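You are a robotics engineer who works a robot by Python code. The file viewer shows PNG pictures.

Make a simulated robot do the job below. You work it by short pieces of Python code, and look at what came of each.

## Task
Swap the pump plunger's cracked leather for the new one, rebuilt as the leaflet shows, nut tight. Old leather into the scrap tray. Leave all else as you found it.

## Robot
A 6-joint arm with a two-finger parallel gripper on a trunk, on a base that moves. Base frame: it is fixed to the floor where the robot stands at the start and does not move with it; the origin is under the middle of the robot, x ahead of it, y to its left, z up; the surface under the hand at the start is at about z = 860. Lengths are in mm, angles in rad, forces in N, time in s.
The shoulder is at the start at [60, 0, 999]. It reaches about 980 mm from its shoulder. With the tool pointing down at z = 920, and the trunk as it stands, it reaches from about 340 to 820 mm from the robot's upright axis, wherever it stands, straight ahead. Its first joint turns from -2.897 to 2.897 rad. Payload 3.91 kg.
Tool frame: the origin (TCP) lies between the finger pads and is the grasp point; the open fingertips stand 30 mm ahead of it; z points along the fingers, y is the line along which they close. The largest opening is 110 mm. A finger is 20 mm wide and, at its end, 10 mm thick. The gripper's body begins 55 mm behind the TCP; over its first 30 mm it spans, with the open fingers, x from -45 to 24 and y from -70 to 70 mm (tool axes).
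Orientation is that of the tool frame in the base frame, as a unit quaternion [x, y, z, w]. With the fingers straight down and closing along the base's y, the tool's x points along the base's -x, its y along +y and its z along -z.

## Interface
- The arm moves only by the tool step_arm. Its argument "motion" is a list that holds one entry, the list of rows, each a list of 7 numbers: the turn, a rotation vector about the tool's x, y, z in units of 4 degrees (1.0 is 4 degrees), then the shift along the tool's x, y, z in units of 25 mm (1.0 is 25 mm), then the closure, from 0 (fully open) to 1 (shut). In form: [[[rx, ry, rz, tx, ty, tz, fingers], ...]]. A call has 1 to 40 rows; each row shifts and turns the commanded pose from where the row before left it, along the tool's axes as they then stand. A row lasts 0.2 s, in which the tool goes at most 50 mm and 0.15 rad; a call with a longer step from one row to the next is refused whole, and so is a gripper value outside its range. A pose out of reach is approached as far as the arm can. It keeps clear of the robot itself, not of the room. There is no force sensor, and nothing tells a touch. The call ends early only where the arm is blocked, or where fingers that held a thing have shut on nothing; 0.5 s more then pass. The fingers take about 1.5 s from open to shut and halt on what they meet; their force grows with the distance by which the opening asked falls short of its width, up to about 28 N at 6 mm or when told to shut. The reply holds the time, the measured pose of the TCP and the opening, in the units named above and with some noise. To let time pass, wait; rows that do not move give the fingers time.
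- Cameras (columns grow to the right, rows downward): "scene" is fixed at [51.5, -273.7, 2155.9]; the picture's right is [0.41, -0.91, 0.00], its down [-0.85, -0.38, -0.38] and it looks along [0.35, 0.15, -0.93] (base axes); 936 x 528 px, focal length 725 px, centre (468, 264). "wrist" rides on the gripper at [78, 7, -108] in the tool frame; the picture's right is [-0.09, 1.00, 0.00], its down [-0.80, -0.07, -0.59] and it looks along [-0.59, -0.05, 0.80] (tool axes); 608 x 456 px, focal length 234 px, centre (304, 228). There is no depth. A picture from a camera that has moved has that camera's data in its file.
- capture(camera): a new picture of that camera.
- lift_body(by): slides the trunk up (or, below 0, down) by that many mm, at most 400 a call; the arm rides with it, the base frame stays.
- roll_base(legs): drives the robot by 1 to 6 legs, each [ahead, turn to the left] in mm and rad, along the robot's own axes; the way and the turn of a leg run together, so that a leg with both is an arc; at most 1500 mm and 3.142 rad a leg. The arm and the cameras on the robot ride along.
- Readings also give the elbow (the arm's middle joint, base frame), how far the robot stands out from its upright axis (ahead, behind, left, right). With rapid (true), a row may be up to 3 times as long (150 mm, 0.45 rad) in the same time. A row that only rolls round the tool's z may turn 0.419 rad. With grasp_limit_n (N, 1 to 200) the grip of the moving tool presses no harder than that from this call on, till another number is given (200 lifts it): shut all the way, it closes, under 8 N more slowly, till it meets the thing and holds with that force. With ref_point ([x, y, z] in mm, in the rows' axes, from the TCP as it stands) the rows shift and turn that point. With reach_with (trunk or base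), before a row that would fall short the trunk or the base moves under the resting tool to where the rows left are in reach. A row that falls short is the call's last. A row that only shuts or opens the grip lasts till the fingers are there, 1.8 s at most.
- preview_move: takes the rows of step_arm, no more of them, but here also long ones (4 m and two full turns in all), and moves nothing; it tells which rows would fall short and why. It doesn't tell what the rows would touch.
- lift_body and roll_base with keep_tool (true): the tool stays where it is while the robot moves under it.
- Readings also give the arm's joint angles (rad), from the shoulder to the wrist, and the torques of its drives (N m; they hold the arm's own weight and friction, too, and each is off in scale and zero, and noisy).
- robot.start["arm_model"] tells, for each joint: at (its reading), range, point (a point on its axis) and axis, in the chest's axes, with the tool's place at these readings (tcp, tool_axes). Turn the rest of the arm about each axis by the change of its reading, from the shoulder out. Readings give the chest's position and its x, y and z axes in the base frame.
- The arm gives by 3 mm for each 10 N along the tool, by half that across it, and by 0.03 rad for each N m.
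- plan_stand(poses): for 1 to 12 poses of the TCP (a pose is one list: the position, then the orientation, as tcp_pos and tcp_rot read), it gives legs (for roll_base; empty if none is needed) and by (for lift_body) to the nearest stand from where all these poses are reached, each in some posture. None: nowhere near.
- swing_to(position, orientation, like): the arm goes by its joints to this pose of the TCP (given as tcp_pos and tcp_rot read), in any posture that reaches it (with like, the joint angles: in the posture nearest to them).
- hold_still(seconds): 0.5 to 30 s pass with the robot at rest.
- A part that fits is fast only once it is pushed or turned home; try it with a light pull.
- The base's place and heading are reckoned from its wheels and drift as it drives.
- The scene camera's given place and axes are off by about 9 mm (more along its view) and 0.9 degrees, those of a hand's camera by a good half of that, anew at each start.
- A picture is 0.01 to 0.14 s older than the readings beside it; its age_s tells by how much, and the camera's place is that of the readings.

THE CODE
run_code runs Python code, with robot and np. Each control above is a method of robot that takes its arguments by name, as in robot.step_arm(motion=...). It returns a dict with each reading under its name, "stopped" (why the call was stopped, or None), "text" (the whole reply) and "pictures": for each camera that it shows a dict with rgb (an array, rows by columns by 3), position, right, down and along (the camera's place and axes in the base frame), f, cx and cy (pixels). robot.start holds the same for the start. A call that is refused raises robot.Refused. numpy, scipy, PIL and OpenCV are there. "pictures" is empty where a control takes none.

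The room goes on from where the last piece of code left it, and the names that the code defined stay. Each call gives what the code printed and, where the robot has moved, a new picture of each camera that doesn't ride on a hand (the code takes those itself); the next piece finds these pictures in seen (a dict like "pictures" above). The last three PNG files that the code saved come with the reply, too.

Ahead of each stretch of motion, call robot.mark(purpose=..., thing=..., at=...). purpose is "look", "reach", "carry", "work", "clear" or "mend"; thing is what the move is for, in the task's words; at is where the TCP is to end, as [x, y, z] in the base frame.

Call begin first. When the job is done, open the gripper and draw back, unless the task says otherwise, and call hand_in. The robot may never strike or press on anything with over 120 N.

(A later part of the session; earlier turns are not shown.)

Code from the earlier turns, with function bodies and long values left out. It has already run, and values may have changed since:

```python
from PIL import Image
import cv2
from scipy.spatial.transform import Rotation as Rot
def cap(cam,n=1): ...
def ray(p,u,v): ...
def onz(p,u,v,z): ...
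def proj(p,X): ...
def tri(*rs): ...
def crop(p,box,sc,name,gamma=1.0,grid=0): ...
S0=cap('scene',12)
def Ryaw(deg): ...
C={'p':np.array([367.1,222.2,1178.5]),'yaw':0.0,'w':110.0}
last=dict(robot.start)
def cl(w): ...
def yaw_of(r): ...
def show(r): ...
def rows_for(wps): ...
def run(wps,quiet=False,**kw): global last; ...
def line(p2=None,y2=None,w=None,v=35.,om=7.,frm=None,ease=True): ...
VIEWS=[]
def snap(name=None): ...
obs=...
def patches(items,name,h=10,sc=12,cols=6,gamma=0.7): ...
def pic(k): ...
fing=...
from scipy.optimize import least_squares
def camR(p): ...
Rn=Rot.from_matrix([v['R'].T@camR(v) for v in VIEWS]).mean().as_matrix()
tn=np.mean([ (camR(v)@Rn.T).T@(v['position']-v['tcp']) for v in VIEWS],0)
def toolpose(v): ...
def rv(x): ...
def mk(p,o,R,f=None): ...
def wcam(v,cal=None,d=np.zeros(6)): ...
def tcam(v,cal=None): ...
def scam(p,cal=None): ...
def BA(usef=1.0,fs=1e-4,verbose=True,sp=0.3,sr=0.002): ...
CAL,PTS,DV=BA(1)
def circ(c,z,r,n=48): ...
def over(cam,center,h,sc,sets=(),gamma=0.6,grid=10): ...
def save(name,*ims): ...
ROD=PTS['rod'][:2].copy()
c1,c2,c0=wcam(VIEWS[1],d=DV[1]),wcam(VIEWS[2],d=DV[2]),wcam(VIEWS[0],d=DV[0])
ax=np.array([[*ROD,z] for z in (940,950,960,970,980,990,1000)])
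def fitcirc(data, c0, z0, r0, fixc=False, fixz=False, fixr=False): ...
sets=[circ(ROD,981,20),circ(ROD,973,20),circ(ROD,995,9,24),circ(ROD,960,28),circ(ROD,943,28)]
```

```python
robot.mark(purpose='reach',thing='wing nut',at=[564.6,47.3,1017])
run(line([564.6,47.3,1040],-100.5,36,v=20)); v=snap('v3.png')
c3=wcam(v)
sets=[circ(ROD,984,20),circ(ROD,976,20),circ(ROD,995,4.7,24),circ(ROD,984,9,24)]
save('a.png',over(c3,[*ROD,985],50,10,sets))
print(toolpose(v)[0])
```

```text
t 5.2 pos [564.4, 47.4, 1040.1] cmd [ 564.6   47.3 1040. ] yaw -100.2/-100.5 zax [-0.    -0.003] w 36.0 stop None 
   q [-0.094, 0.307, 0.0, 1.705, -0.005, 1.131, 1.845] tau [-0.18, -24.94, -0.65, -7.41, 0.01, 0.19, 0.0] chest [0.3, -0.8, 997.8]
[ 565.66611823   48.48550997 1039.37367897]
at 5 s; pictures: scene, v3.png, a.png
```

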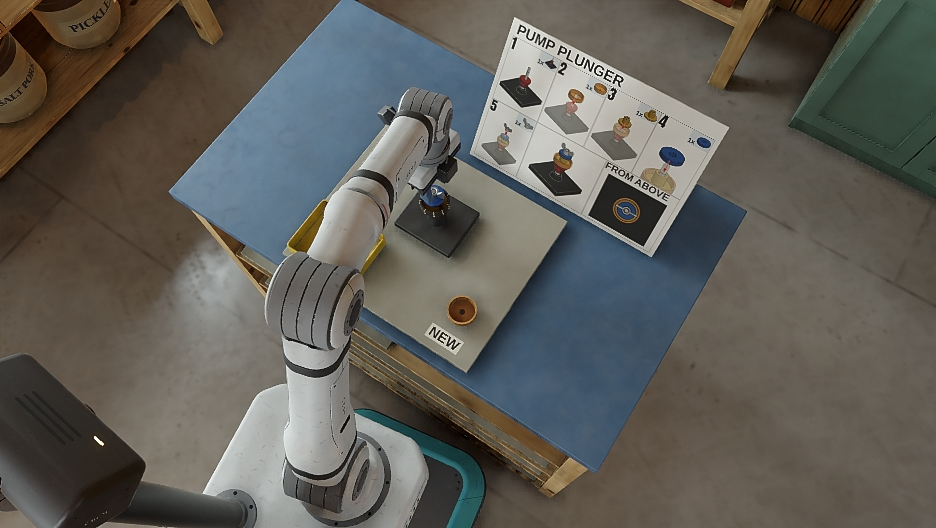

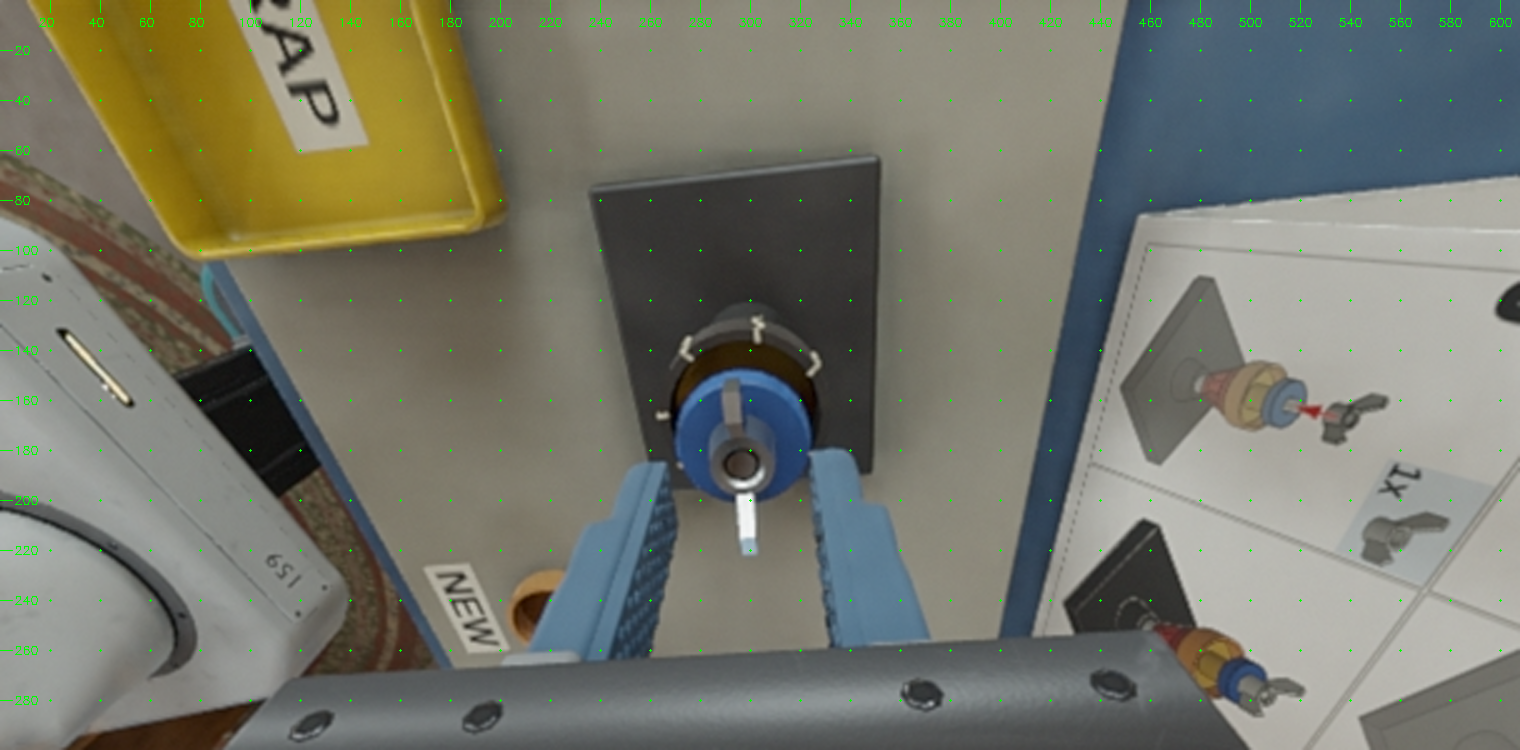

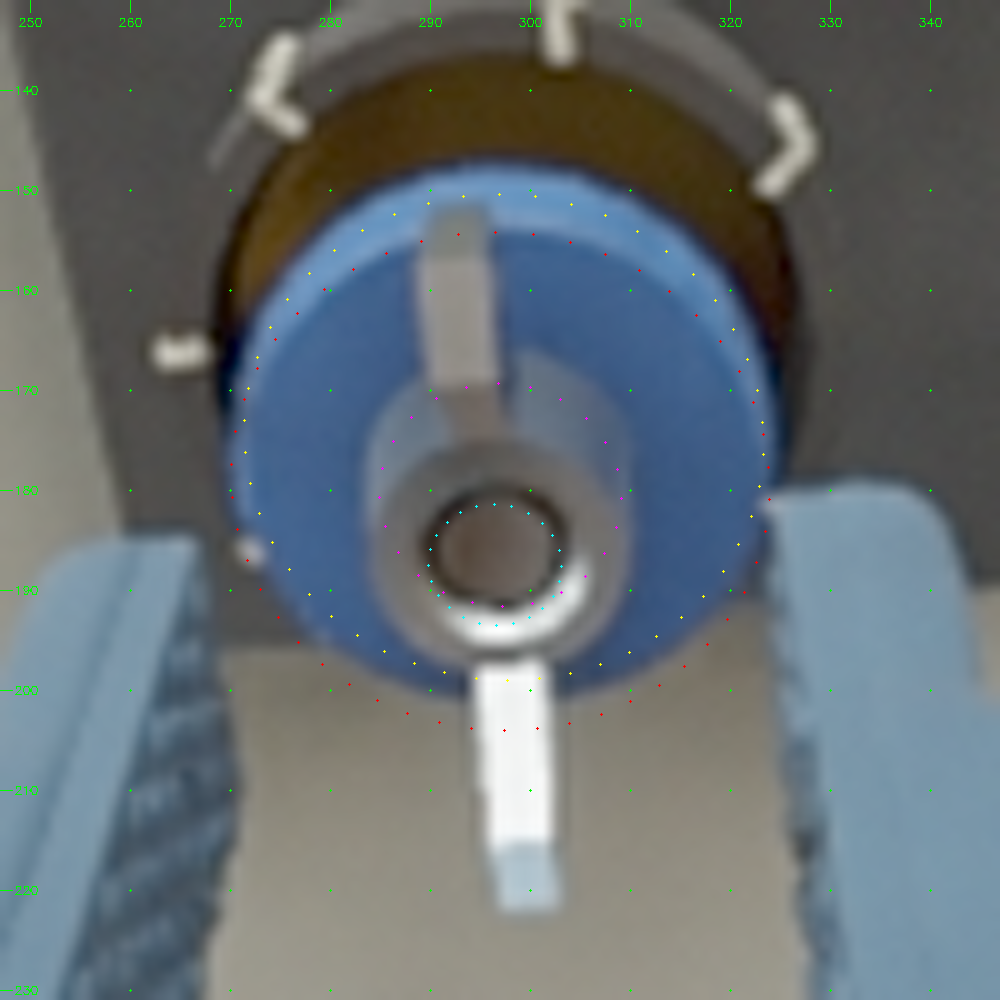

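```python
for v in VIEWS: print((v['R'].T@(v['position']-v['tcp'])).round(2), Rot.from_matrix(v['R'].T@camR(v)).as_rotvec().round(4))
Rn=Rot.from_matrix([v['R'].T@camR(v) for v in VIEWS]).mean().as_matrix()
tn=np.mean([ (camR(v)@Rn.T).T@(v['position']-v['tcp']) for v in VIEWS],0)
def toolpose(v):
    R=Rot.from_matrix([camR(v)@Rn.T,v['R']]).mean().as_matrix(); return 0.3*(v['position']-R@tn)+0.7*v['tcp'],R
obs[3]={'pNL':(236,74.6),'pFL':(351.3,62.3),'pFR':(348.8,189.3),'N2':(169.3,226),'N3':(190,225.2),'N4':(204,260.3),'N1':(188.5,261.3),'S1':(119,61.3),'S2':(147.8,58.3),'rod':(296.5,185.5)}
fing[3]={(10,-1):(266.8,184.8),(-10,-1):(271,210),(10,1):(323.8,180.6),(-10,1):(325.3,206.5)}
patches([(pic(k),f'{k} {n}',uv) for k in (3,) for n,uv in obs[k].items()]+[(pic(k),f'{k} {n}',uv) for k in (3,) for n,uv in fing[k].items()],'b.png')
CAL,PTS,DV=BA(1,0.005,sp=0.5)
ROD=PTS['rod'][:2].copy()
c1,c2,c3=[wcam(VIEWS[k],d=DV[k]) for k in (1,2,3)]
print(DV)
wp=[(c2,[(272,129),(284,132),(293,141),(296.0,152),(291,165),(280,171.5),(265,170.3),(256,163),(250.6,150),(256,135.5)]),(c1,[(326,211),(335,213.5),(315,215),(310,223),(313,230),(328,235),(337,230)]),(c3,[(298,153.8),(312,158),(321,168),(324,178),(318,193),(305,200.3),(290,200.3),(278,194),(270.3,178),(274,165),(285,156)])]
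fitcirc(wp,ROD,981,20);fitcirc(wp,ROD,981,20,fixc=True)
fitcirc([(c3,[(300,166),(306,169),(310,175),(284,175),(287,170)])],ROD,981,10,fixc=True)
```

```text
[  76.71    5.75 -108.  ] [-0.4834 -0.5264  1.5964]
[  75.46    6.43 -107.21] [-0.4853 -0.5246  1.597 ]
[  75.19    7.34 -108.41] [-0.4818 -0.5282  1.5973]
[  77.11    7.81 -107.12] [-0.4817 -0.5285  1.5954]
cost 45.03939020164815 cal [-3.0724  4.8882  1.7547  0.0071  0.0064 -0.0055 -0.0183  0.6583  0.4436  0.014   0.0204 -0.0034  0.002  -0.6507] sd [0.551  0.4915 0.6528 0.0027 0.0031 0.0023 6.2395 5.8677 5.1561 0.0045 0.0044 0.0027 0.0039 0.108 ]
0 {'pNL': (-0.2, 0.3), 'pFL': (0.3, -0.1), 'mNR': (-0.1, 0.1), 'mNL': (-0.0, 0.1), 'N1': (0.0, -0.1), 'N2': (0.0, 0.2), 'N3': (0.4, 0.1), 'N4': (-0.2, -0.4), 'S1': (-0.0, 0.2), 'S2': (-0.1, -0.5), 'hole': (0.0, 0.2)}
1 {'pNL': (0.5, -1.3), 'pFL': (0.5, -0.2), 'pNR': (-0.2, 0.2), 'mNR': (-0.3, 0.0), 'mFL': (0.1, 0.2), 'N1': (0.1, 0.7), 'N2': (0.4, -0.5), 'N3': (0.3, -0.1), 'N4': (-0.0, -0.0), 'S1': (-0.1, -0.2), 'S2': (-0.3, 0.3), 'rod': (-0.2, 0.1)}
2 {'pNL': (-0.2, 0.2), 'pFL': (-0.4, -0.3), 'pNR': (0.0, -0.2), 'pFR': (-0.1, -0.2), 'N2': (-0.2, 0.1), 'N3': (0.3, 0.4), 'N1': (0.3, -0.1), 'S1': (0.2, -0.1), 'S2': (-0.2, -0.3), 'rod': (-0.1, 0.1)}
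S {'pNL': (-0.2, -0.5), 'pNR': (-0.0, 0.0), 'pFR': (-0.1, 0.2), 'mNR': (-0.0, -0.4), 'mNL': (-0.1, 0.1), 'mFL': (-0.2, 0.1), 'hole': (-0.1, 0.3), 'rod': (0.1, -0.2), 'N1': (-0.2, 0.2), 'N2': (-0.2, 0.5), 'N3': (0.7, -0.1), 'N4': (-0.3, 0.1), 'S1': (-0.1, 0.0), 'S2': (0.4, -0.3)}
3 {'pNL': (0.4, 0.7), 'pFL': (0.3, 0.6), 'pFR': (0.2, 0.2), 'N2': (0.4, 0.4), 'N3': (-1.1, 0.1), 'N4': (0.7, -0.3), 'N1': (-0.4, -0.3), 'S1': (-0.1, 0.2), 'S2': (0.1, -0.1), 'rod': (0.1, -0.2)}
f 0 [[0.0, -0.1], [-0.9, 0.2], [0.2, -0.4], [-0.1, -0.1]]
f 2 [[-0.1, -0.0], [0.6, -0.0], [-0.1, -0.2], [-0.5, -0.1]]
f 3 [[0.4, 0.3], [1.0, 0.1], [0.1, 0.4], [-0.5, 0.1]]
N1 [333.4 -95.  870.1] [0.9 0.9 2. ]
N2 [345.7 -25.6 870.3] [0.9 0.7 1.9]
N3 [373.8 -31.1 869.8] [0.8 0.7 1.9]
N4 [361.4 -99.5 870.4] [0.9 0.9 1.9]
S1 [417.8 158.5 876.2] [0.7 0.6 1.5]
S2 [445.3 153.8 875.1] [0.6 0.6 1.5]
hole [411.9 -72.5 874.7] [1.2 1.3 2.9]
mFL [735.3 235.1 870. ] [1.9 1.4 1.9]
mNL [385.2 295.5 870.1] [0.9 1.2 1.9]
mNR [ 312.1 -125.3  869.8] [1.  1.1 2. ]
pFL [627.4 101.5 886.8] [0.9 0.7 2.9]
pFR [606.3 -23.6 886.9] [0.9 1.2 2.4]
pNL [522.6 119.8 885.7] [0.6 0.6 1.9]
pNR [501.1  -5.5 886.7] [0.8 1.  2.3]
rod [564.3  48.3 995.6] [0.4 0.5 1. ]
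{0: array([-0.08471081, -0.01248612, -0.08248891, -0.00014823,  0.00069816, -0.00054768]), 1: array([ 0.12208332, -0.16306051,  0.14688072, -0.00050262, -0.00145041,  0.00035529]), 2: array([-0.04301833,  0.39164473,  0.15669121,  0.00172681, -0.00029814,  0.00105829]), 3: array([ 0.00569346, -0.21775212, -0.22220148, -0.00079724,  0.00060638, -0.00126038])}
circle [564.36  47.48 983.66  19.46] rms 0.5
circle [564.26  48.33 985.15  19.31] rms 0.64
circle [564.26  48.33 984.5    9.89] rms 0.09
at 5 s; pictures: b.png
```

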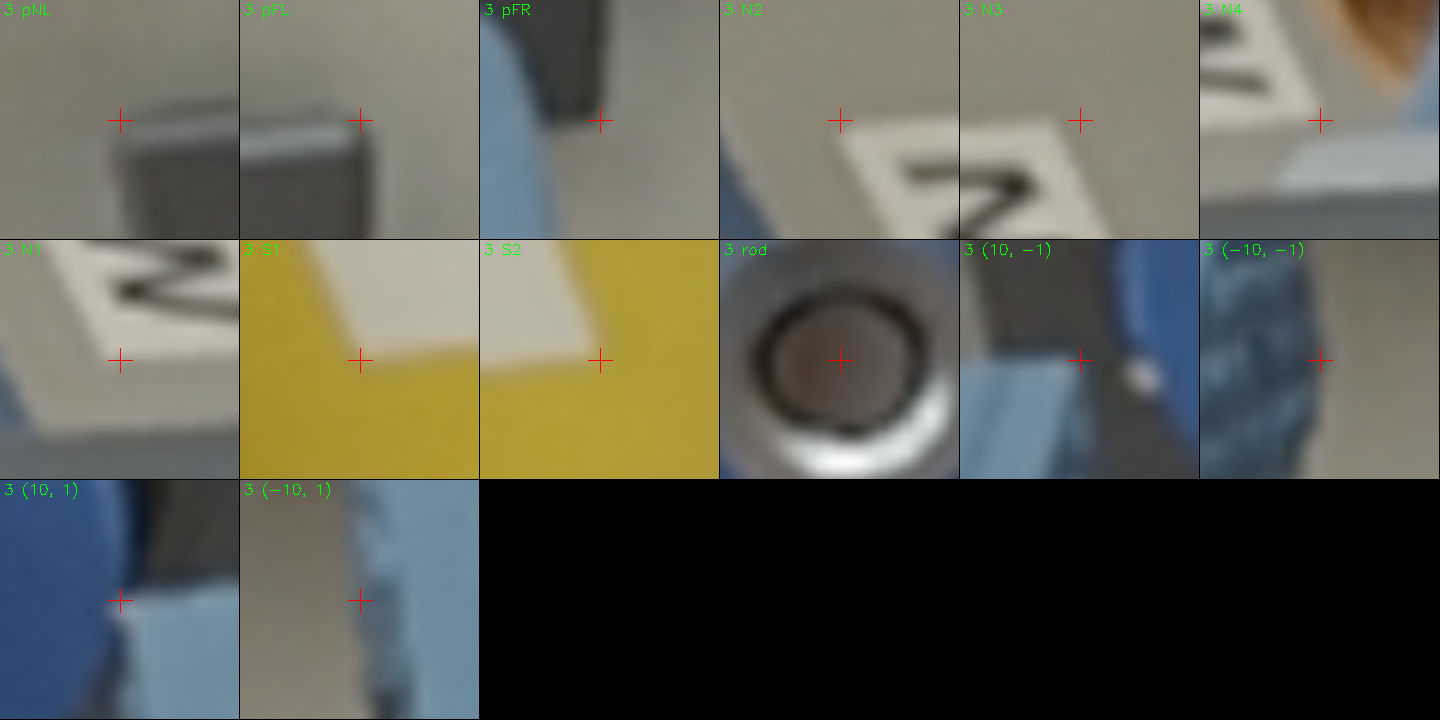

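```python
obs[3].update({'N3':(188,225.2),'N1':(187.4,261.3),'N2':(169.1,226.5),'pNL':(235.7,75.5),'pFL':(351.3,62.6),'rod':(296.6,185.6)})
CAL,PTS,DV=BA(1,0.005,False,sp=0.5)
ROD=np.array([564.3,47.8])
run(line([*ROD,1017],v=12)); v=snap()
a=over(wcam(v),[*ROD,990],50,8)
def grip(w,**kw): return run([(C['p'],C['yaw'],w)],**kw)
grip(0); v=snap()
save('a.png',a,over(wcam(v),[*ROD,990],50,8))
```

```text
cost 32.04992406066263 cal [-3.0713  4.9085  1.7326  0.0072  0.0064 -0.0054  0.92    0.6544 -0.3585  0.0144  0.0211 -0.0039  0.0021 -0.6504] sd [0.5513 0.4915 0.6528 0.0027 0.0031 0.0023 6.235  5.8682 5.1542 0.0045 0.0044 0.0027 0.0039 0.108 ]
N1 [333.2 -94.5 870.6] [0.9 0.9 1.9]
rod [564.3  48.2 995.4] [0.4 0.5 1. ]
t 6.1 pos [565.5, 47.7, 1016.1] cmd [ 564.3   47.8 1017. ] yaw -100.2/-100.5 zax [-0.002 -0.004] w 36.0 stop None 
   q [-0.096, 0.326, 0.0, 1.74, -0.003, 1.077, 1.848] tau [-0.19, -24.6, -0.31, -6.83, -0.02, -0.01, 0.06] chest [0.4, -0.9, 997.8]
t 6.9 pos [565.6, 47.8, 1016.1] cmd [ 564.3   47.8 1017. ] yaw -100.9/-100.5 zax [-0.002 -0.004] w 18.8 stop None 
   q [-0.096, 0.326, 0.0, 1.74, -0.003, 1.077, 1.857] tau [0.18, -25.1, -0.46, -6.87, -0.01, 0.14, -0.02] chest [0.3, -0.9, 997.8]
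at 7 s; pictures: scene, a.png
```

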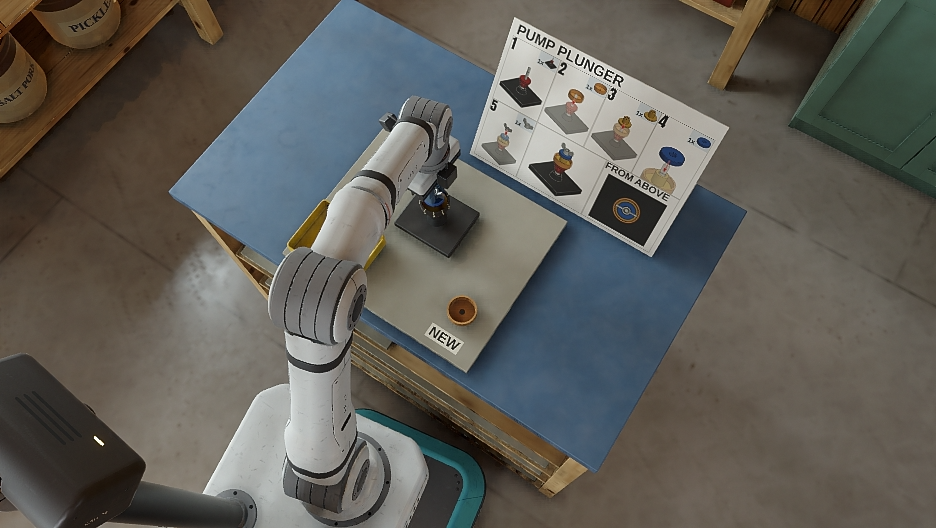

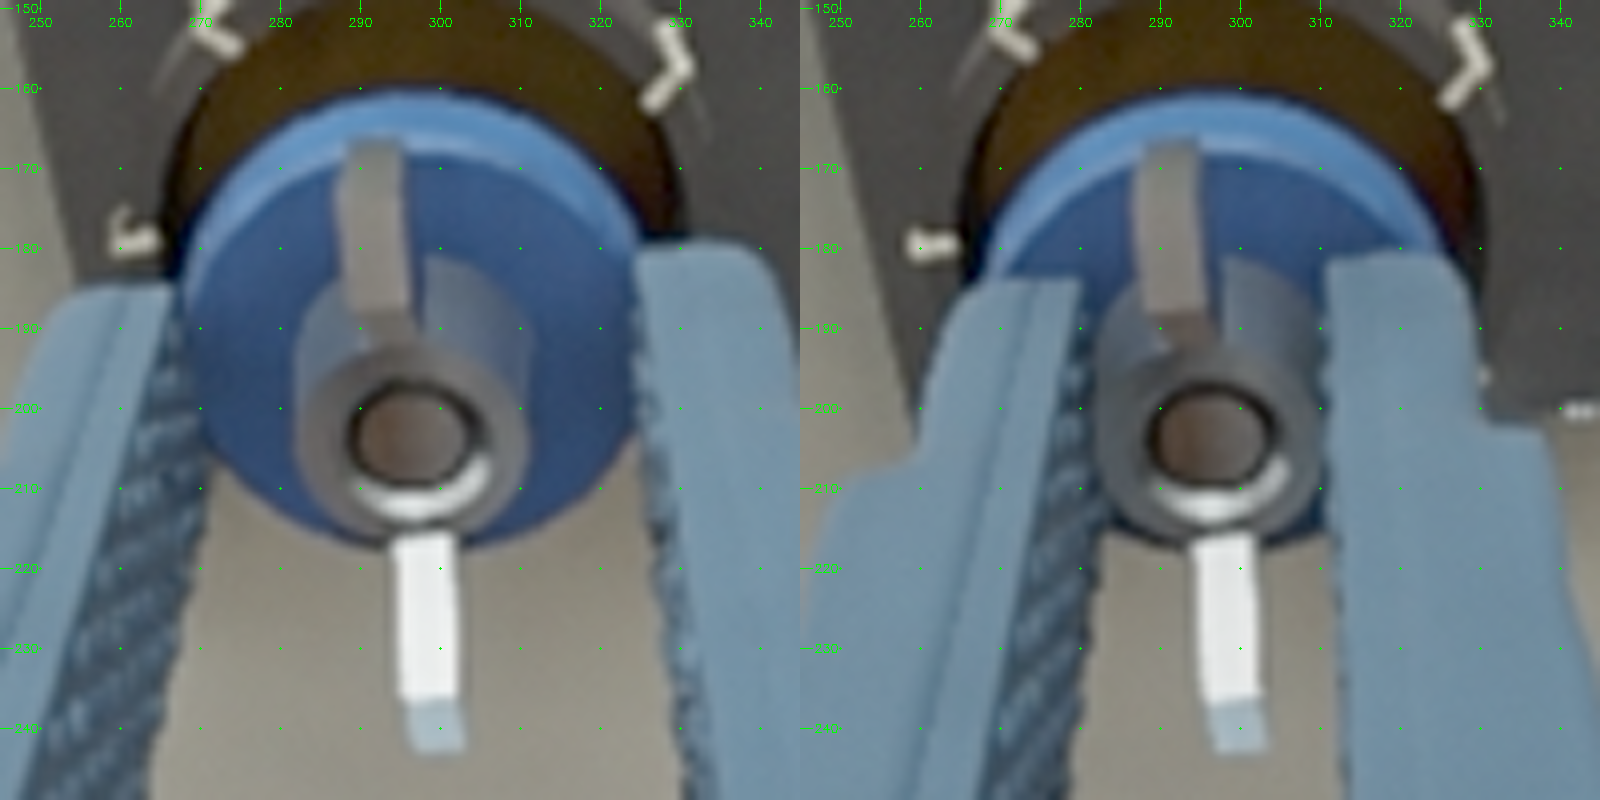

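```python
PL=np.array([PTS[k] for k in ('pNL','pFL','pFR','pNR')])
def look(name='a.png',z=990):
    v=snap(); c=wcam(v)
    save(name,over(c,(297,200),50,8),over(c,(297,150),133,3,[PL],0.7,20)); return v
robot.mark(purpose='work',thing='wing nut',at=[*ROD,1018])
run(line([*ROD,1017.4],-50,om=10)); look();
```

```text
t 8.7 pos [566.0, 47.9, 1016.3] cmd [ 564.3   47.8 1017.4] yaw -50.1/-50.0 zax [ 0.004 -0.002] w 18.8 stop None 
   q [-0.096, 0.325, 0.0, 1.742, -0.003, 1.072, 0.97] tau [0.56, -24.46, -0.7, -5.76, -0.16, 0.7, -0.01] chest [0.5, -0.8, 997.8]
at 9 s; pictures: scene, a.png
```

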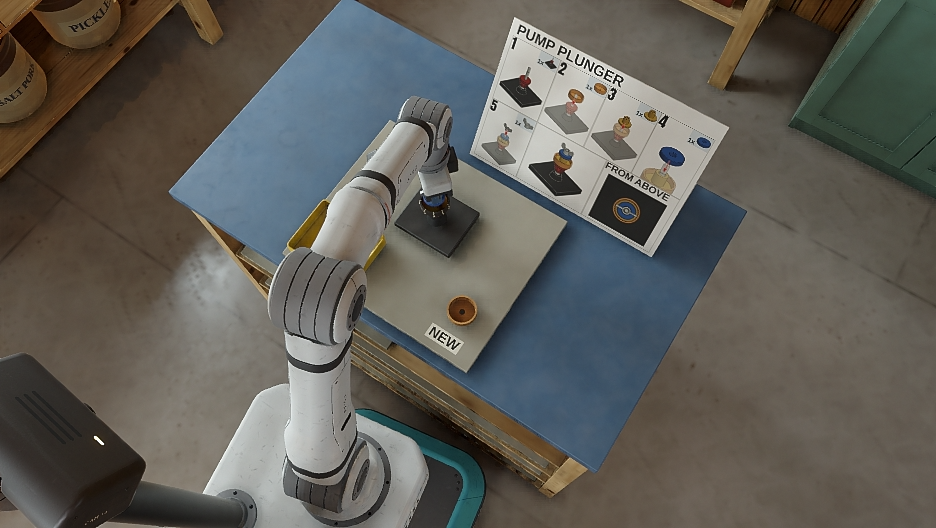

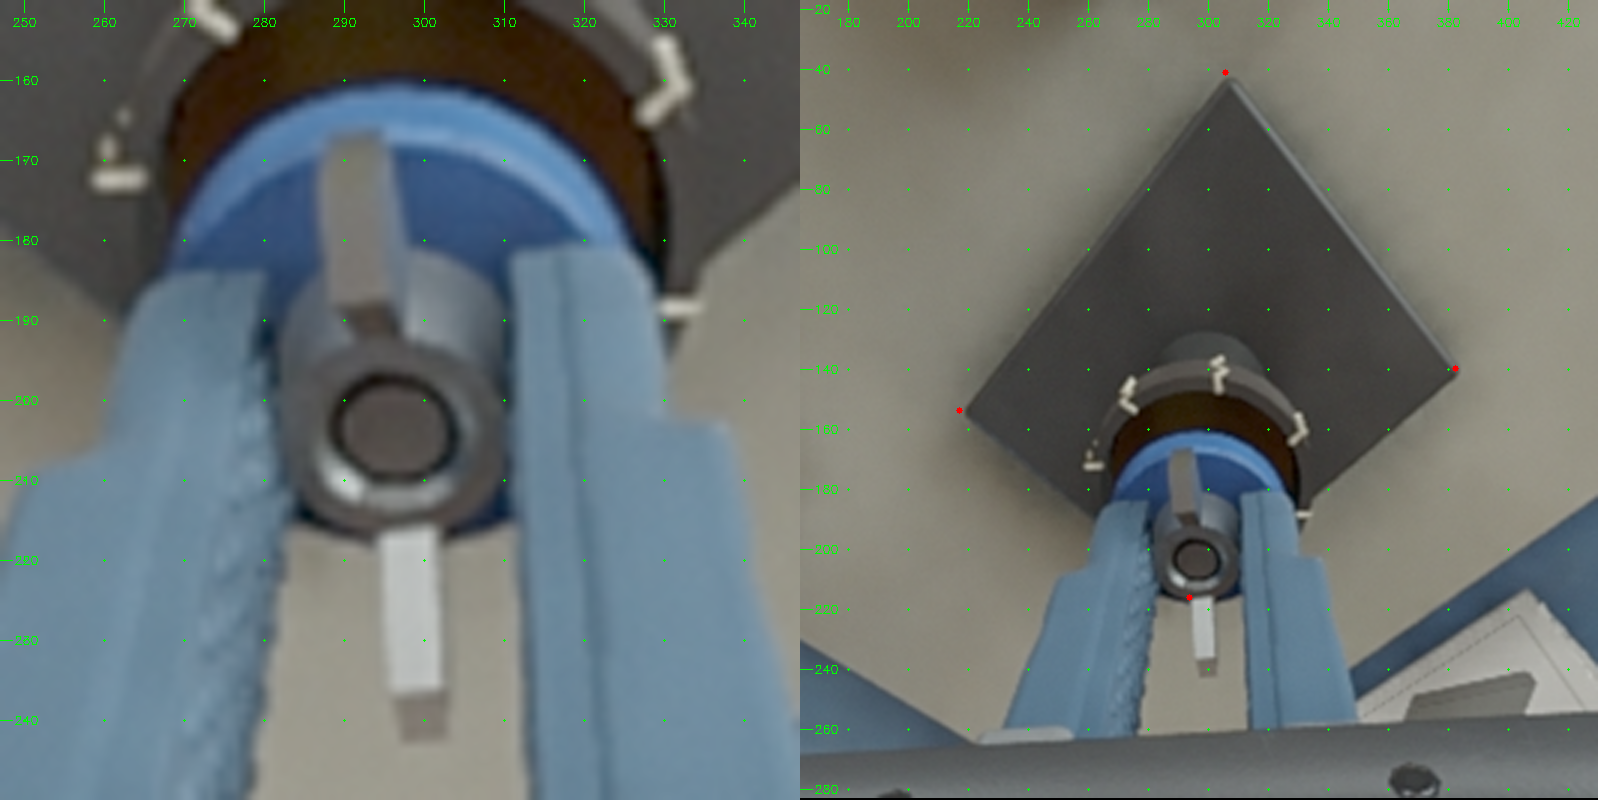

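```python
ROD=np.array([565.2,47.8])
try:
    run(line([*ROD,1018.0],60,om=16))
except robot.Refused as e:
    print('refused',e); run(line([*ROD,1018.0],60,om=8.4))
look('a.png');
try:
    run(line([*ROD,1018.6],170,om=16))
except robot.Refused as e:
    run(line([*ROD,1018.6],170,om=8.4))
look('b.png');
```

```text
t 10.6 pos [565.2, 48.8, 1017.4] cmd [ 565.2   47.8 1018. ] yaw 60.3/60.0 zax [-0.002 -0.001] w 18.8 stop None 
   q [-0.098, 0.326, 0.0, 1.738, 0.0, 1.077, -0.955] tau [1.7, -24.05, -0.62, -6.3, -0.5, 0.43, -0.04] chest [0.5, -0.6, 997.8]
t 12.5 pos [564.0, 49.4, 1018.7] cmd [ 565.2   47.8 1018.6] yaw 170.2/170.0 zax [-0.004  0.004] w 18.3 stop None 
   q [-0.093, 0.326, 0.0, 1.738, 0.007, 1.082, -2.882] tau [2.26, -25.33, -0.87, -8.36, -0.86, -0.26, -0.09] chest [0.3, -0.4, 997.8]
at 13 s; pictures: scene, a.png, b.png
```

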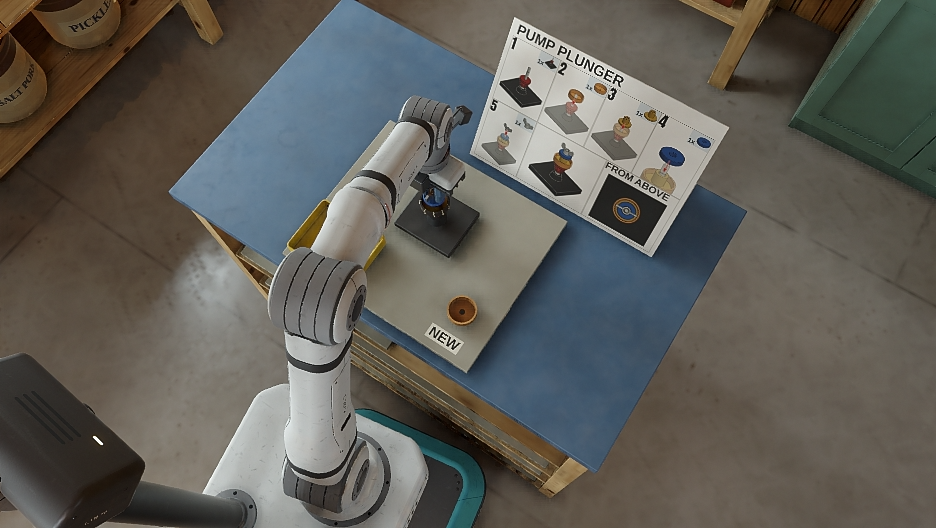

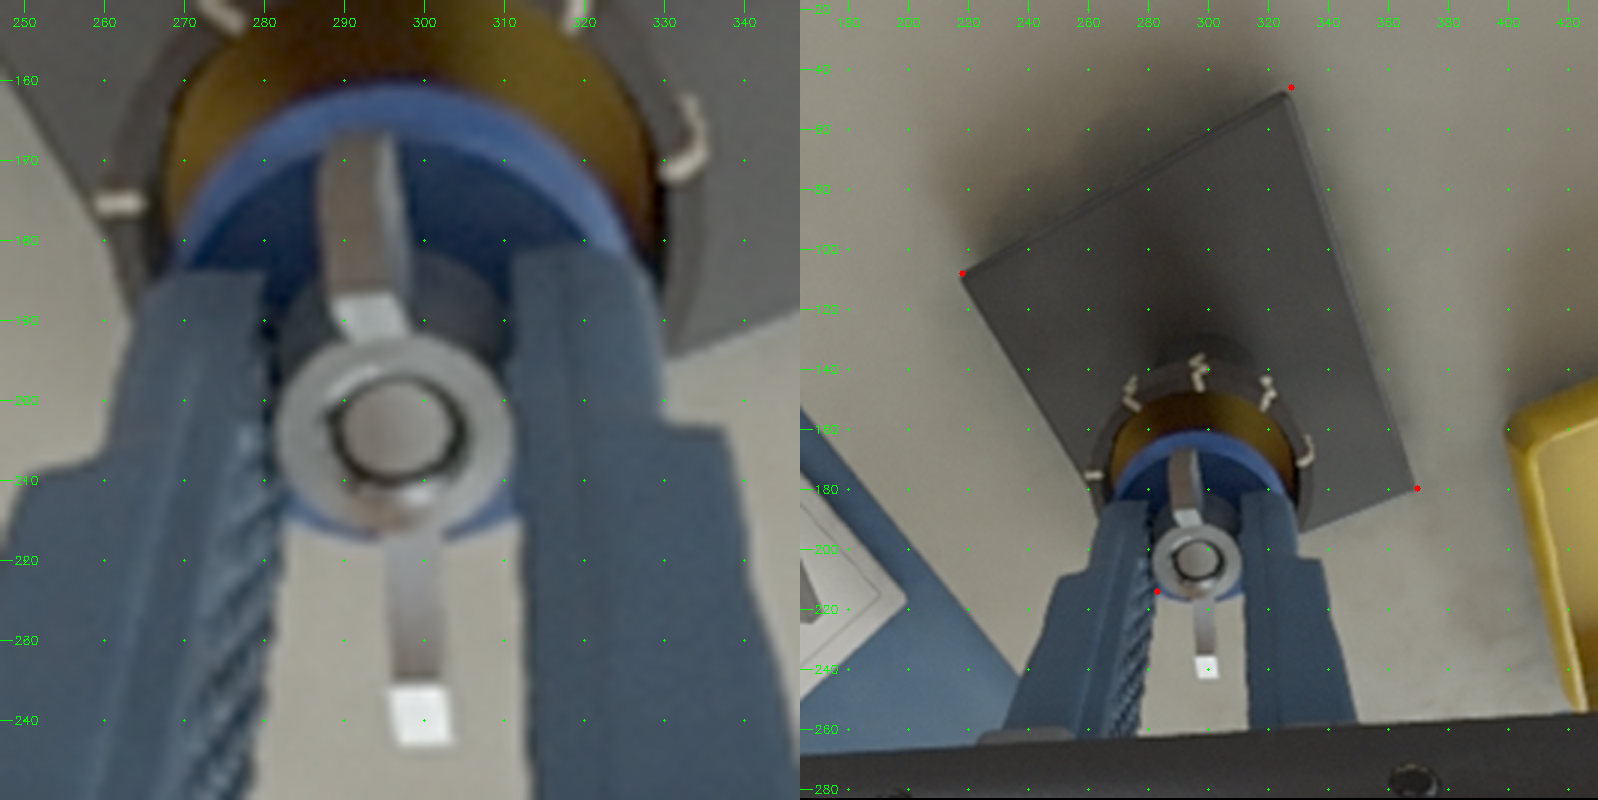

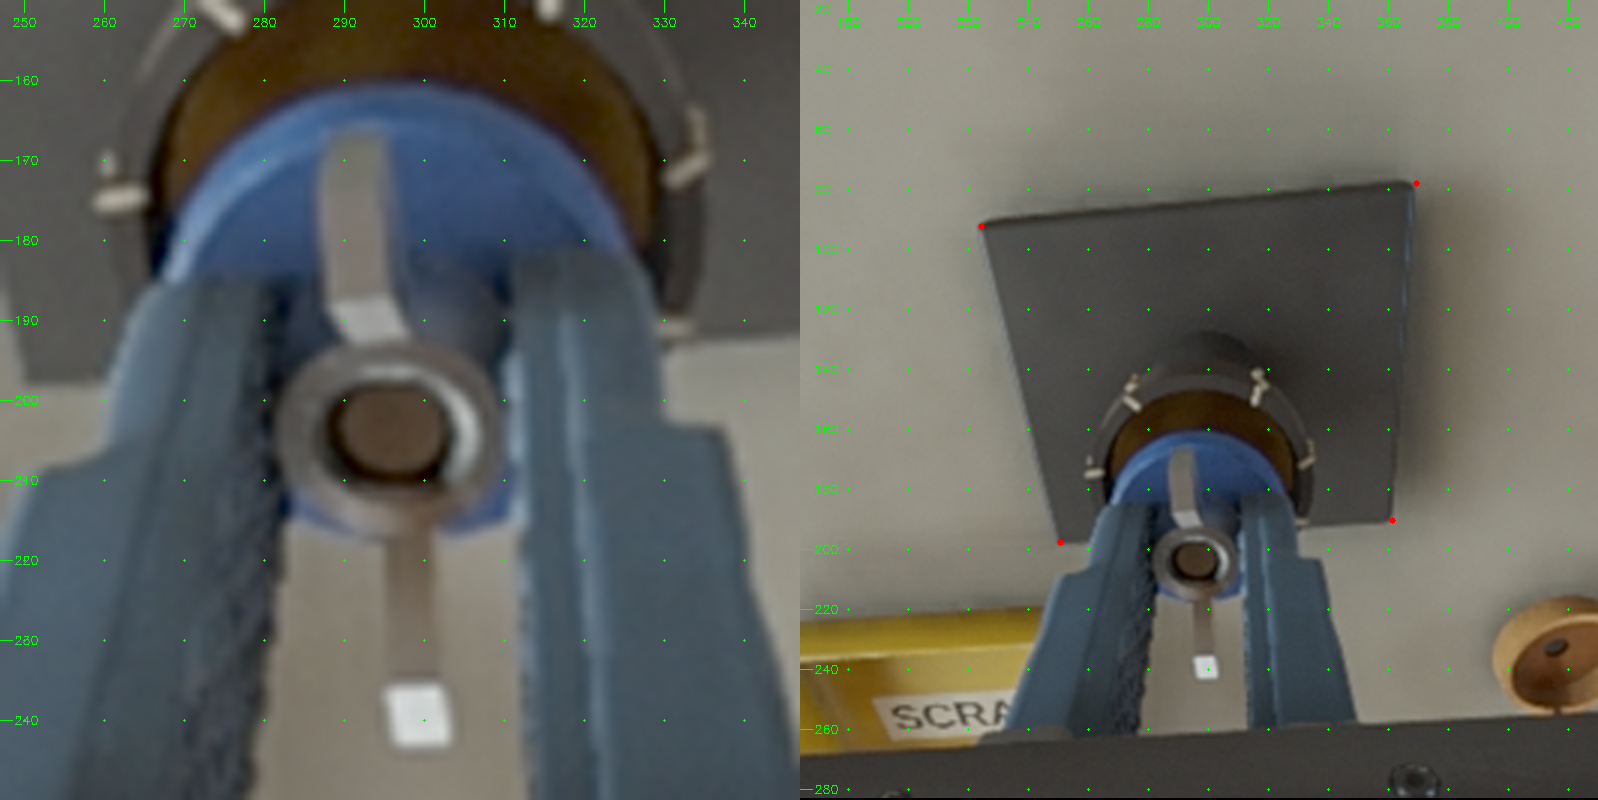

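```python
ROD=np.array([564.8,48.6])
NUT={'ang':170.,'tot':270.}   # ang: yaw at which the wings lie along tool x
def force(r,base):
    d=np.array(r['joint torques'])-np.array(base['joint torques'])
    A=np.array([[-0.506,0.012],[-0.342,0.379],[0,0.235]]); w=np.array([1/0.4,1/0.3,1/0.1])
    f=np.linalg.lstsq(A*w[:,None],d[[1,3,5]]*w,rcond=None)[0]
    print('   Fdown %.1f Fr %.1f Fy %.1f tz %.2f'%(f[0],f[1],d[0]/0.5,d[6]))
def regrip(y,z,wopen=62):
    grip(wopen,quiet=True); run(line([*ROD,z],y,om=23)); v=snap(); base=last
    grip(0); return v,base
va,base=regrip(-23,1018.3)
vb=snap()
run(line([*ROD,1020.2],172,om=18)); force(last,base); NUT['tot']+=195; NUT['ang']=185
vc=snap()
save('a.png',*[over(wcam(v),(297,200),48,6) for v in (va,vb,vc)])
```

```text
t 15.9 pos [564.9, 49.4, 1017.3] cmd [ 564.8   48.6 1018.3] yaw -23.1/-23.0 zax [-0.004 -0.001] w 61.8 stop None 
   q [-0.098, 0.326, 0.0, 1.738, -0.003, 1.08, 0.501] tau [0.44, -25.06, -0.59, -7.0, 0.02, 0.0, -0.04] chest [0.4, -0.8, 997.8]
t 16.9 pos [565.2, 49.4, 1017.8] cmd [ 564.8   48.6 1018.3] yaw -23.0/-23.0 zax [-0.002 -0.002] w 17.8 stop None 
   q [-0.098, 0.326, 0.0, 1.737, -0.003, 1.082, 0.499] tau [-0.06, -25.1, -0.26, -7.02, -0.07, 0.15, -0.02] chest [0.4, -0.9, 997.8]
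t 20.2 pos [566.0, 49.8, 1019.5] cmd [ 564.8   48.6 1020.2] yaw 172.1/172.0 zax [0.    0.004] w 17.7 stop None 
   q [-0.094, 0.323, 0.0, 1.738, 0.003, 1.08, -2.911] tau [0.17, -28.83, -0.7, -9.26, -0.03, -0.06, 0.02] chest [0.5, -0.9, 997.8]
   Fdown 7.0 Fr -0.1 Fy -0.5 tz 0.06
at 20 s; pictures: scene, a.png
```

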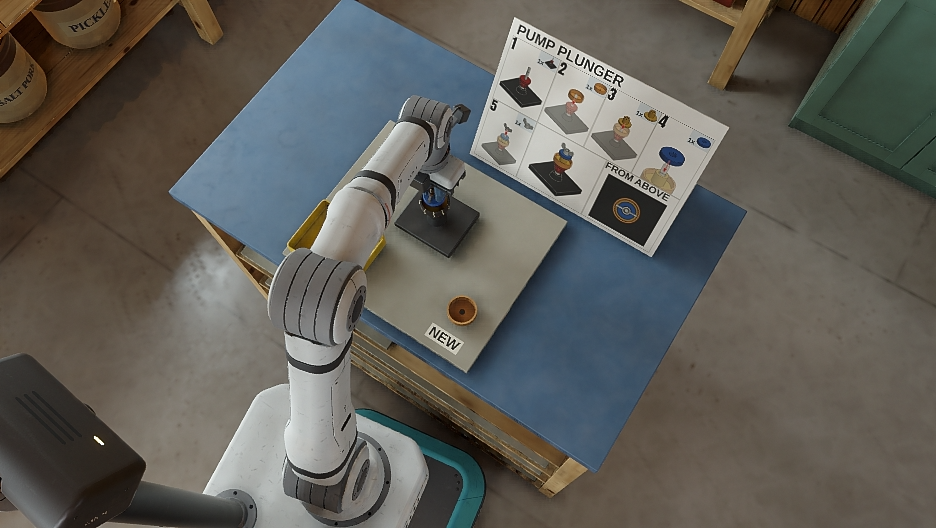

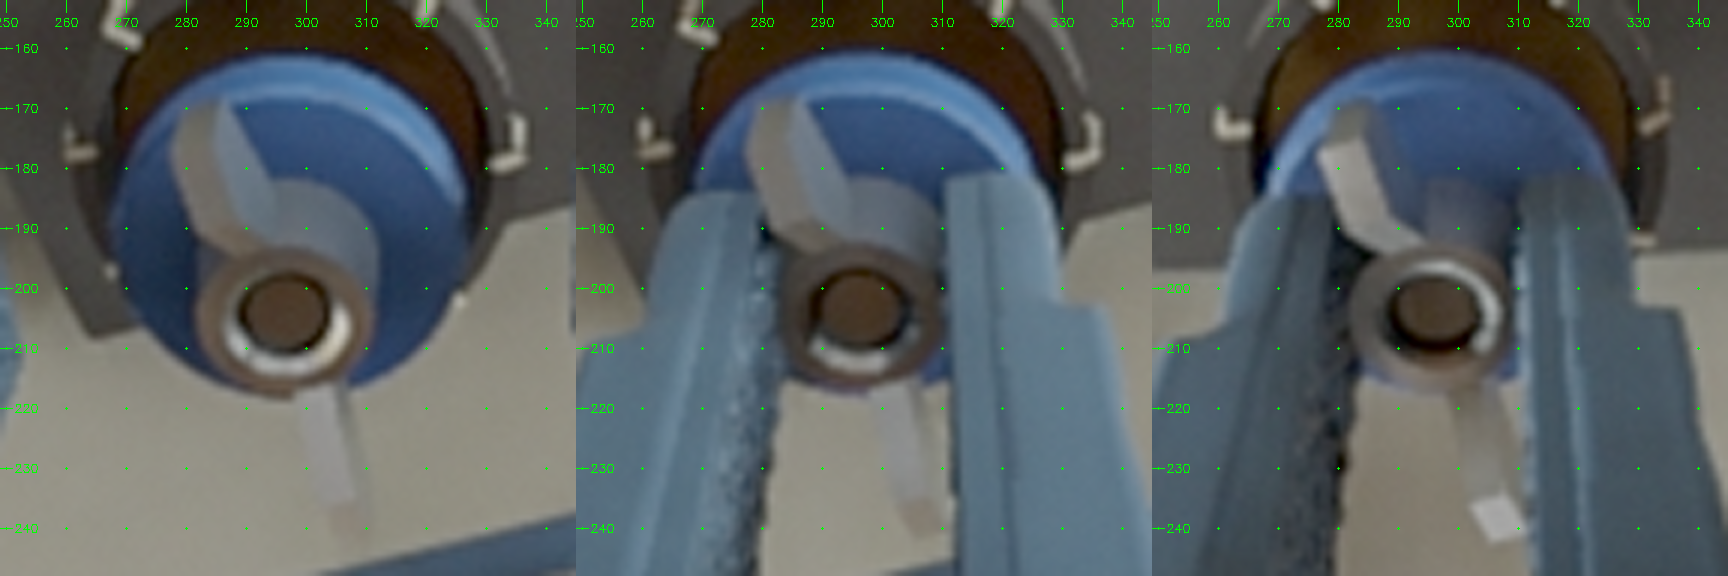

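```python
ROD=np.array([564.8,48.7])
va,base=regrip(-162,1019.0)
vb=snap()
run(line([*ROD,1021.3],172,om=20)); force(last,base); NUT['tot']+=334; NUT['ang']=159
vc=snap()
save('a.png',*[over(wcam(v),(297,200),48,6) for v in (va,vb,vc)])
```

```text
t 25.2 pos [564.9, 48.8, 1020.0] cmd [ 564.8   48.7 1019. ] yaw -162.3/-162.0 zax [-0.004 -0.001] w 62.6 stop None 
   q [-0.098, 0.326, 0.0, 1.735, -0.003, 1.086, 2.93] tau [0.3, -24.92, -0.44, -7.14, -0.02, 0.05, -0.05] chest [0.3, -0.9, 997.8]
t 26.8 pos [564.4, 48.5, 1020.2] cmd [ 564.8   48.7 1019. ] yaw -162.1/-162.0 zax [0.002 0.   ] w 17.7 stop None 
   q [-0.096, 0.323, 0.0, 1.738, -0.002, 1.08, 2.927] tau [0.18, -21.77, -0.48, -6.41, 0.0, -0.05, -0.03] chest [0.2, -0.9, 997.9]
t 30.8 pos [566.3, 49.5, 1022.3] cmd [ 564.8   48.7 1021.3] yaw 172.1/172.0 zax [-0.002 -0.002] w 17.1 stop None 
   q [-0.098, 0.323, 0.0, 1.733, -0.002, 1.089, -2.904] tau [-0.11, -24.57, -0.66, -6.7, 0.04, -0.13, 0.07] chest [0.3, -0.9, 997.8]
   Fdown -1.3 Fr -0.6 Fy -0.8 tz 0.12
at 31 s; pictures: scene, a.png
```

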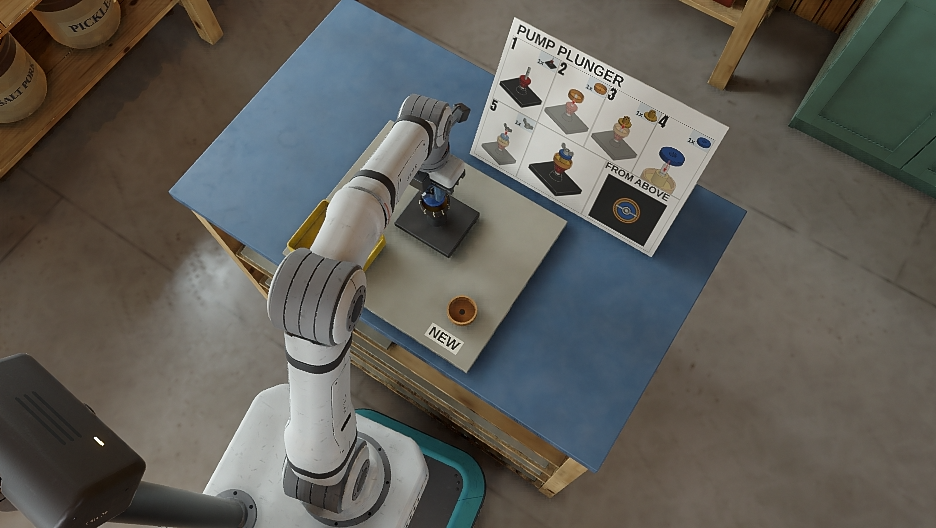

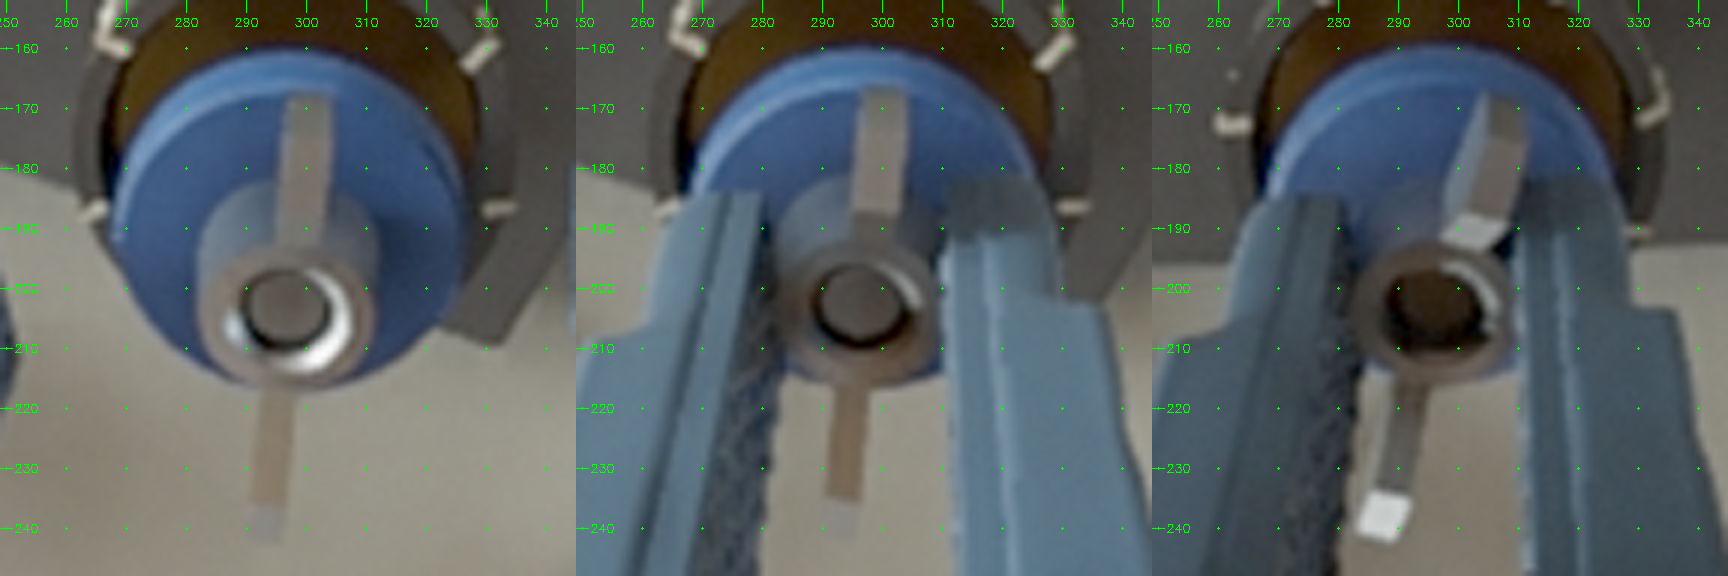

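```python
run(line([*ROD,1023.8])); force(last,base)
vd=snap()
save('a.png',*[over(wcam(v),(297,200),48,8) for v in (vc,vd)])
```

```text
t 31.2 pos [566.3, 49.5, 1022.3] cmd [ 564.8   48.7 1023.8] yaw 172.1/172.0 zax [-0.004 -0.002] w 17.1 stop None 
   q [-0.098, 0.323, 0.0, 1.733, -0.002, 1.089, -2.904] tau [0.28, -28.77, -0.72, -8.67, 0.0, 0.01, 0.0] chest [0.5, -0.9, 997.7]
   Fdown 6.3 Fr 0.2 Fy -0.0 tz 0.05
at 31 s; pictures: scene, a.png
```

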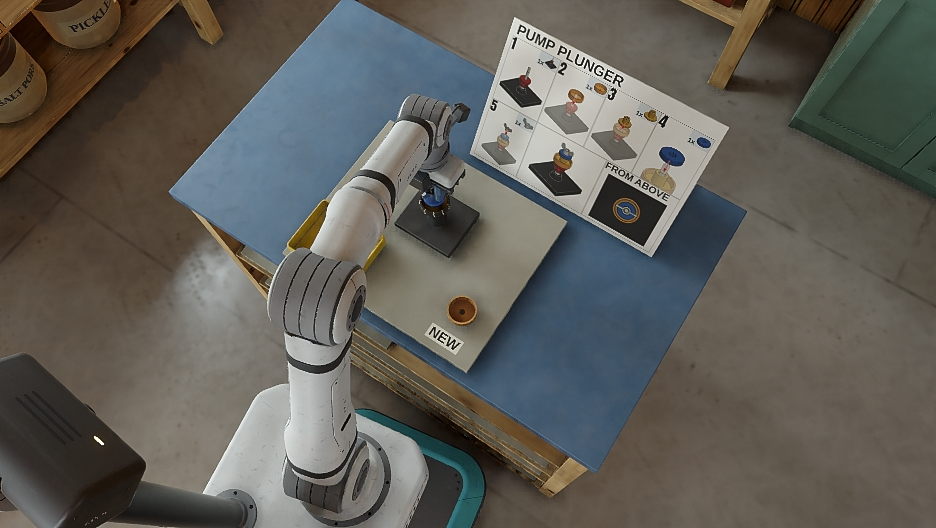

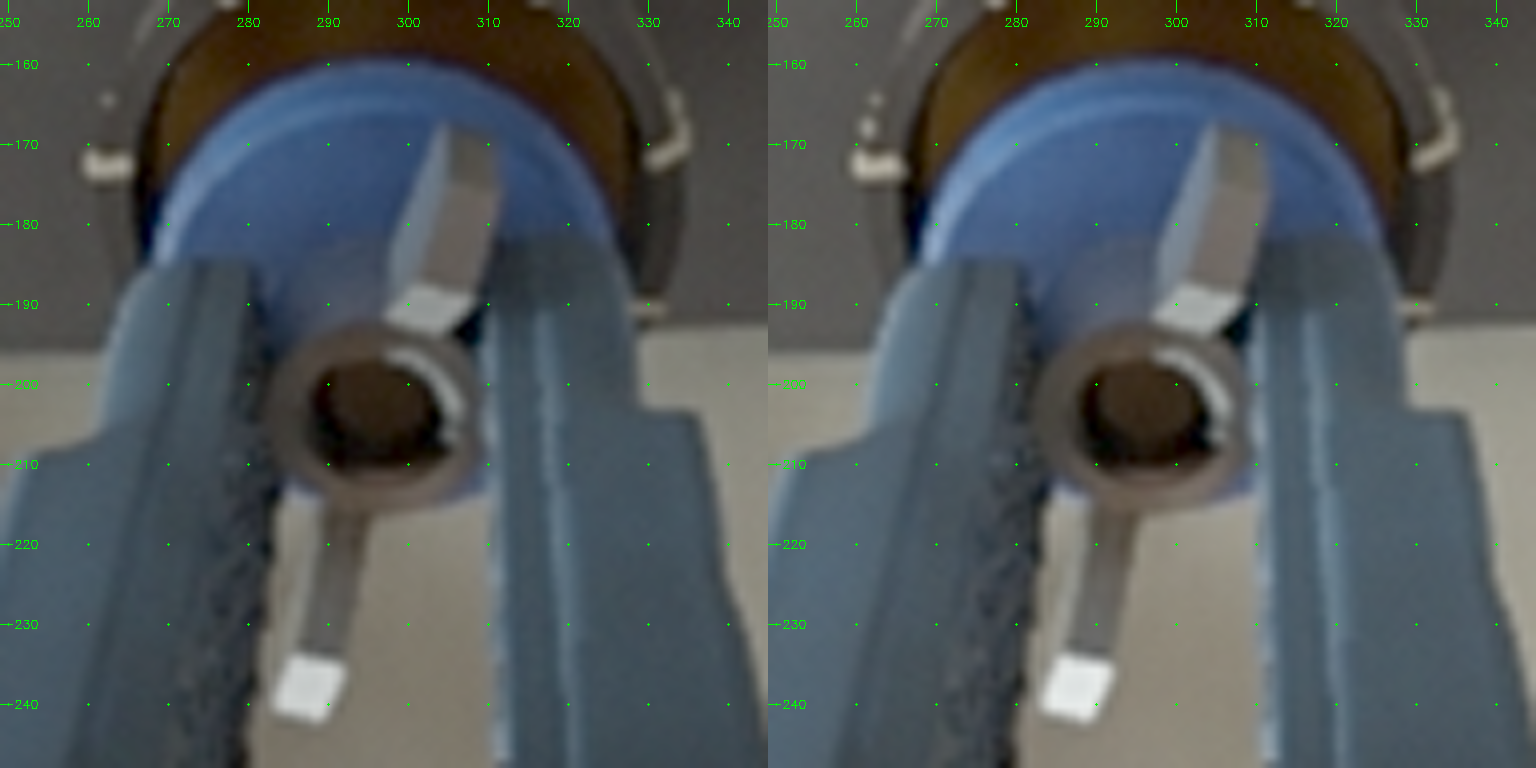

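```python
ROD=np.array([565.0,48.7])
va,base=regrip(-34,1021.6)
vb=snap()
run(line([*ROD,1025.3],172,om=18)); force(last,base); NUT['tot']+=206; NUT['ang']=185
vc=snap()
save('a.png',*[over(wcam(v),(297,200),48,6) for v in (va,vb,vc)])
```

```text
t 34.9 pos [564.5, 47.9, 1020.8] cmd [ 565.    48.7 1021.6] yaw -33.9/-34.0 zax [ 0.003 -0.005] w 61.7 stop None 
   q [-0.098, 0.321, 0.0, 1.737, -0.005, 1.084, 0.693] tau [-0.02, -24.79, -0.55, -6.85, 0.02, 0.1, -0.04] chest [0.4, -0.8, 997.8]
t 35.8 pos [565.0, 48.3, 1020.9] cmd [ 565.    48.7 1021.6] yaw -33.9/-34.0 zax [ 0.005 -0.004] w 18.1 stop None 
   q [-0.098, 0.321, 0.0, 1.735, -0.003, 1.084, 0.693] tau [0.67, -24.69, -0.49, -6.94, -0.16, 0.33, -0.05] chest [0.4, -0.8, 997.8]
t 38.8 pos [565.3, 48.9, 1023.2] cmd [ 565.    48.7 1025.3] yaw 172.3/172.0 zax [-0.008  0.003] w 18.1 stop None 
   q [-0.094, 0.321, 0.0, 1.731, 0.003, 1.094, -2.913] tau [0.25, -30.46, -0.67, -10.74, 0.04, -0.39, -0.03] chest [0.7, -0.8, 997.8]
   Fdown 10.3 Fr -1.8 Fy 0.5 tz 0.01
at 39 s; pictures: scene, a.png
```

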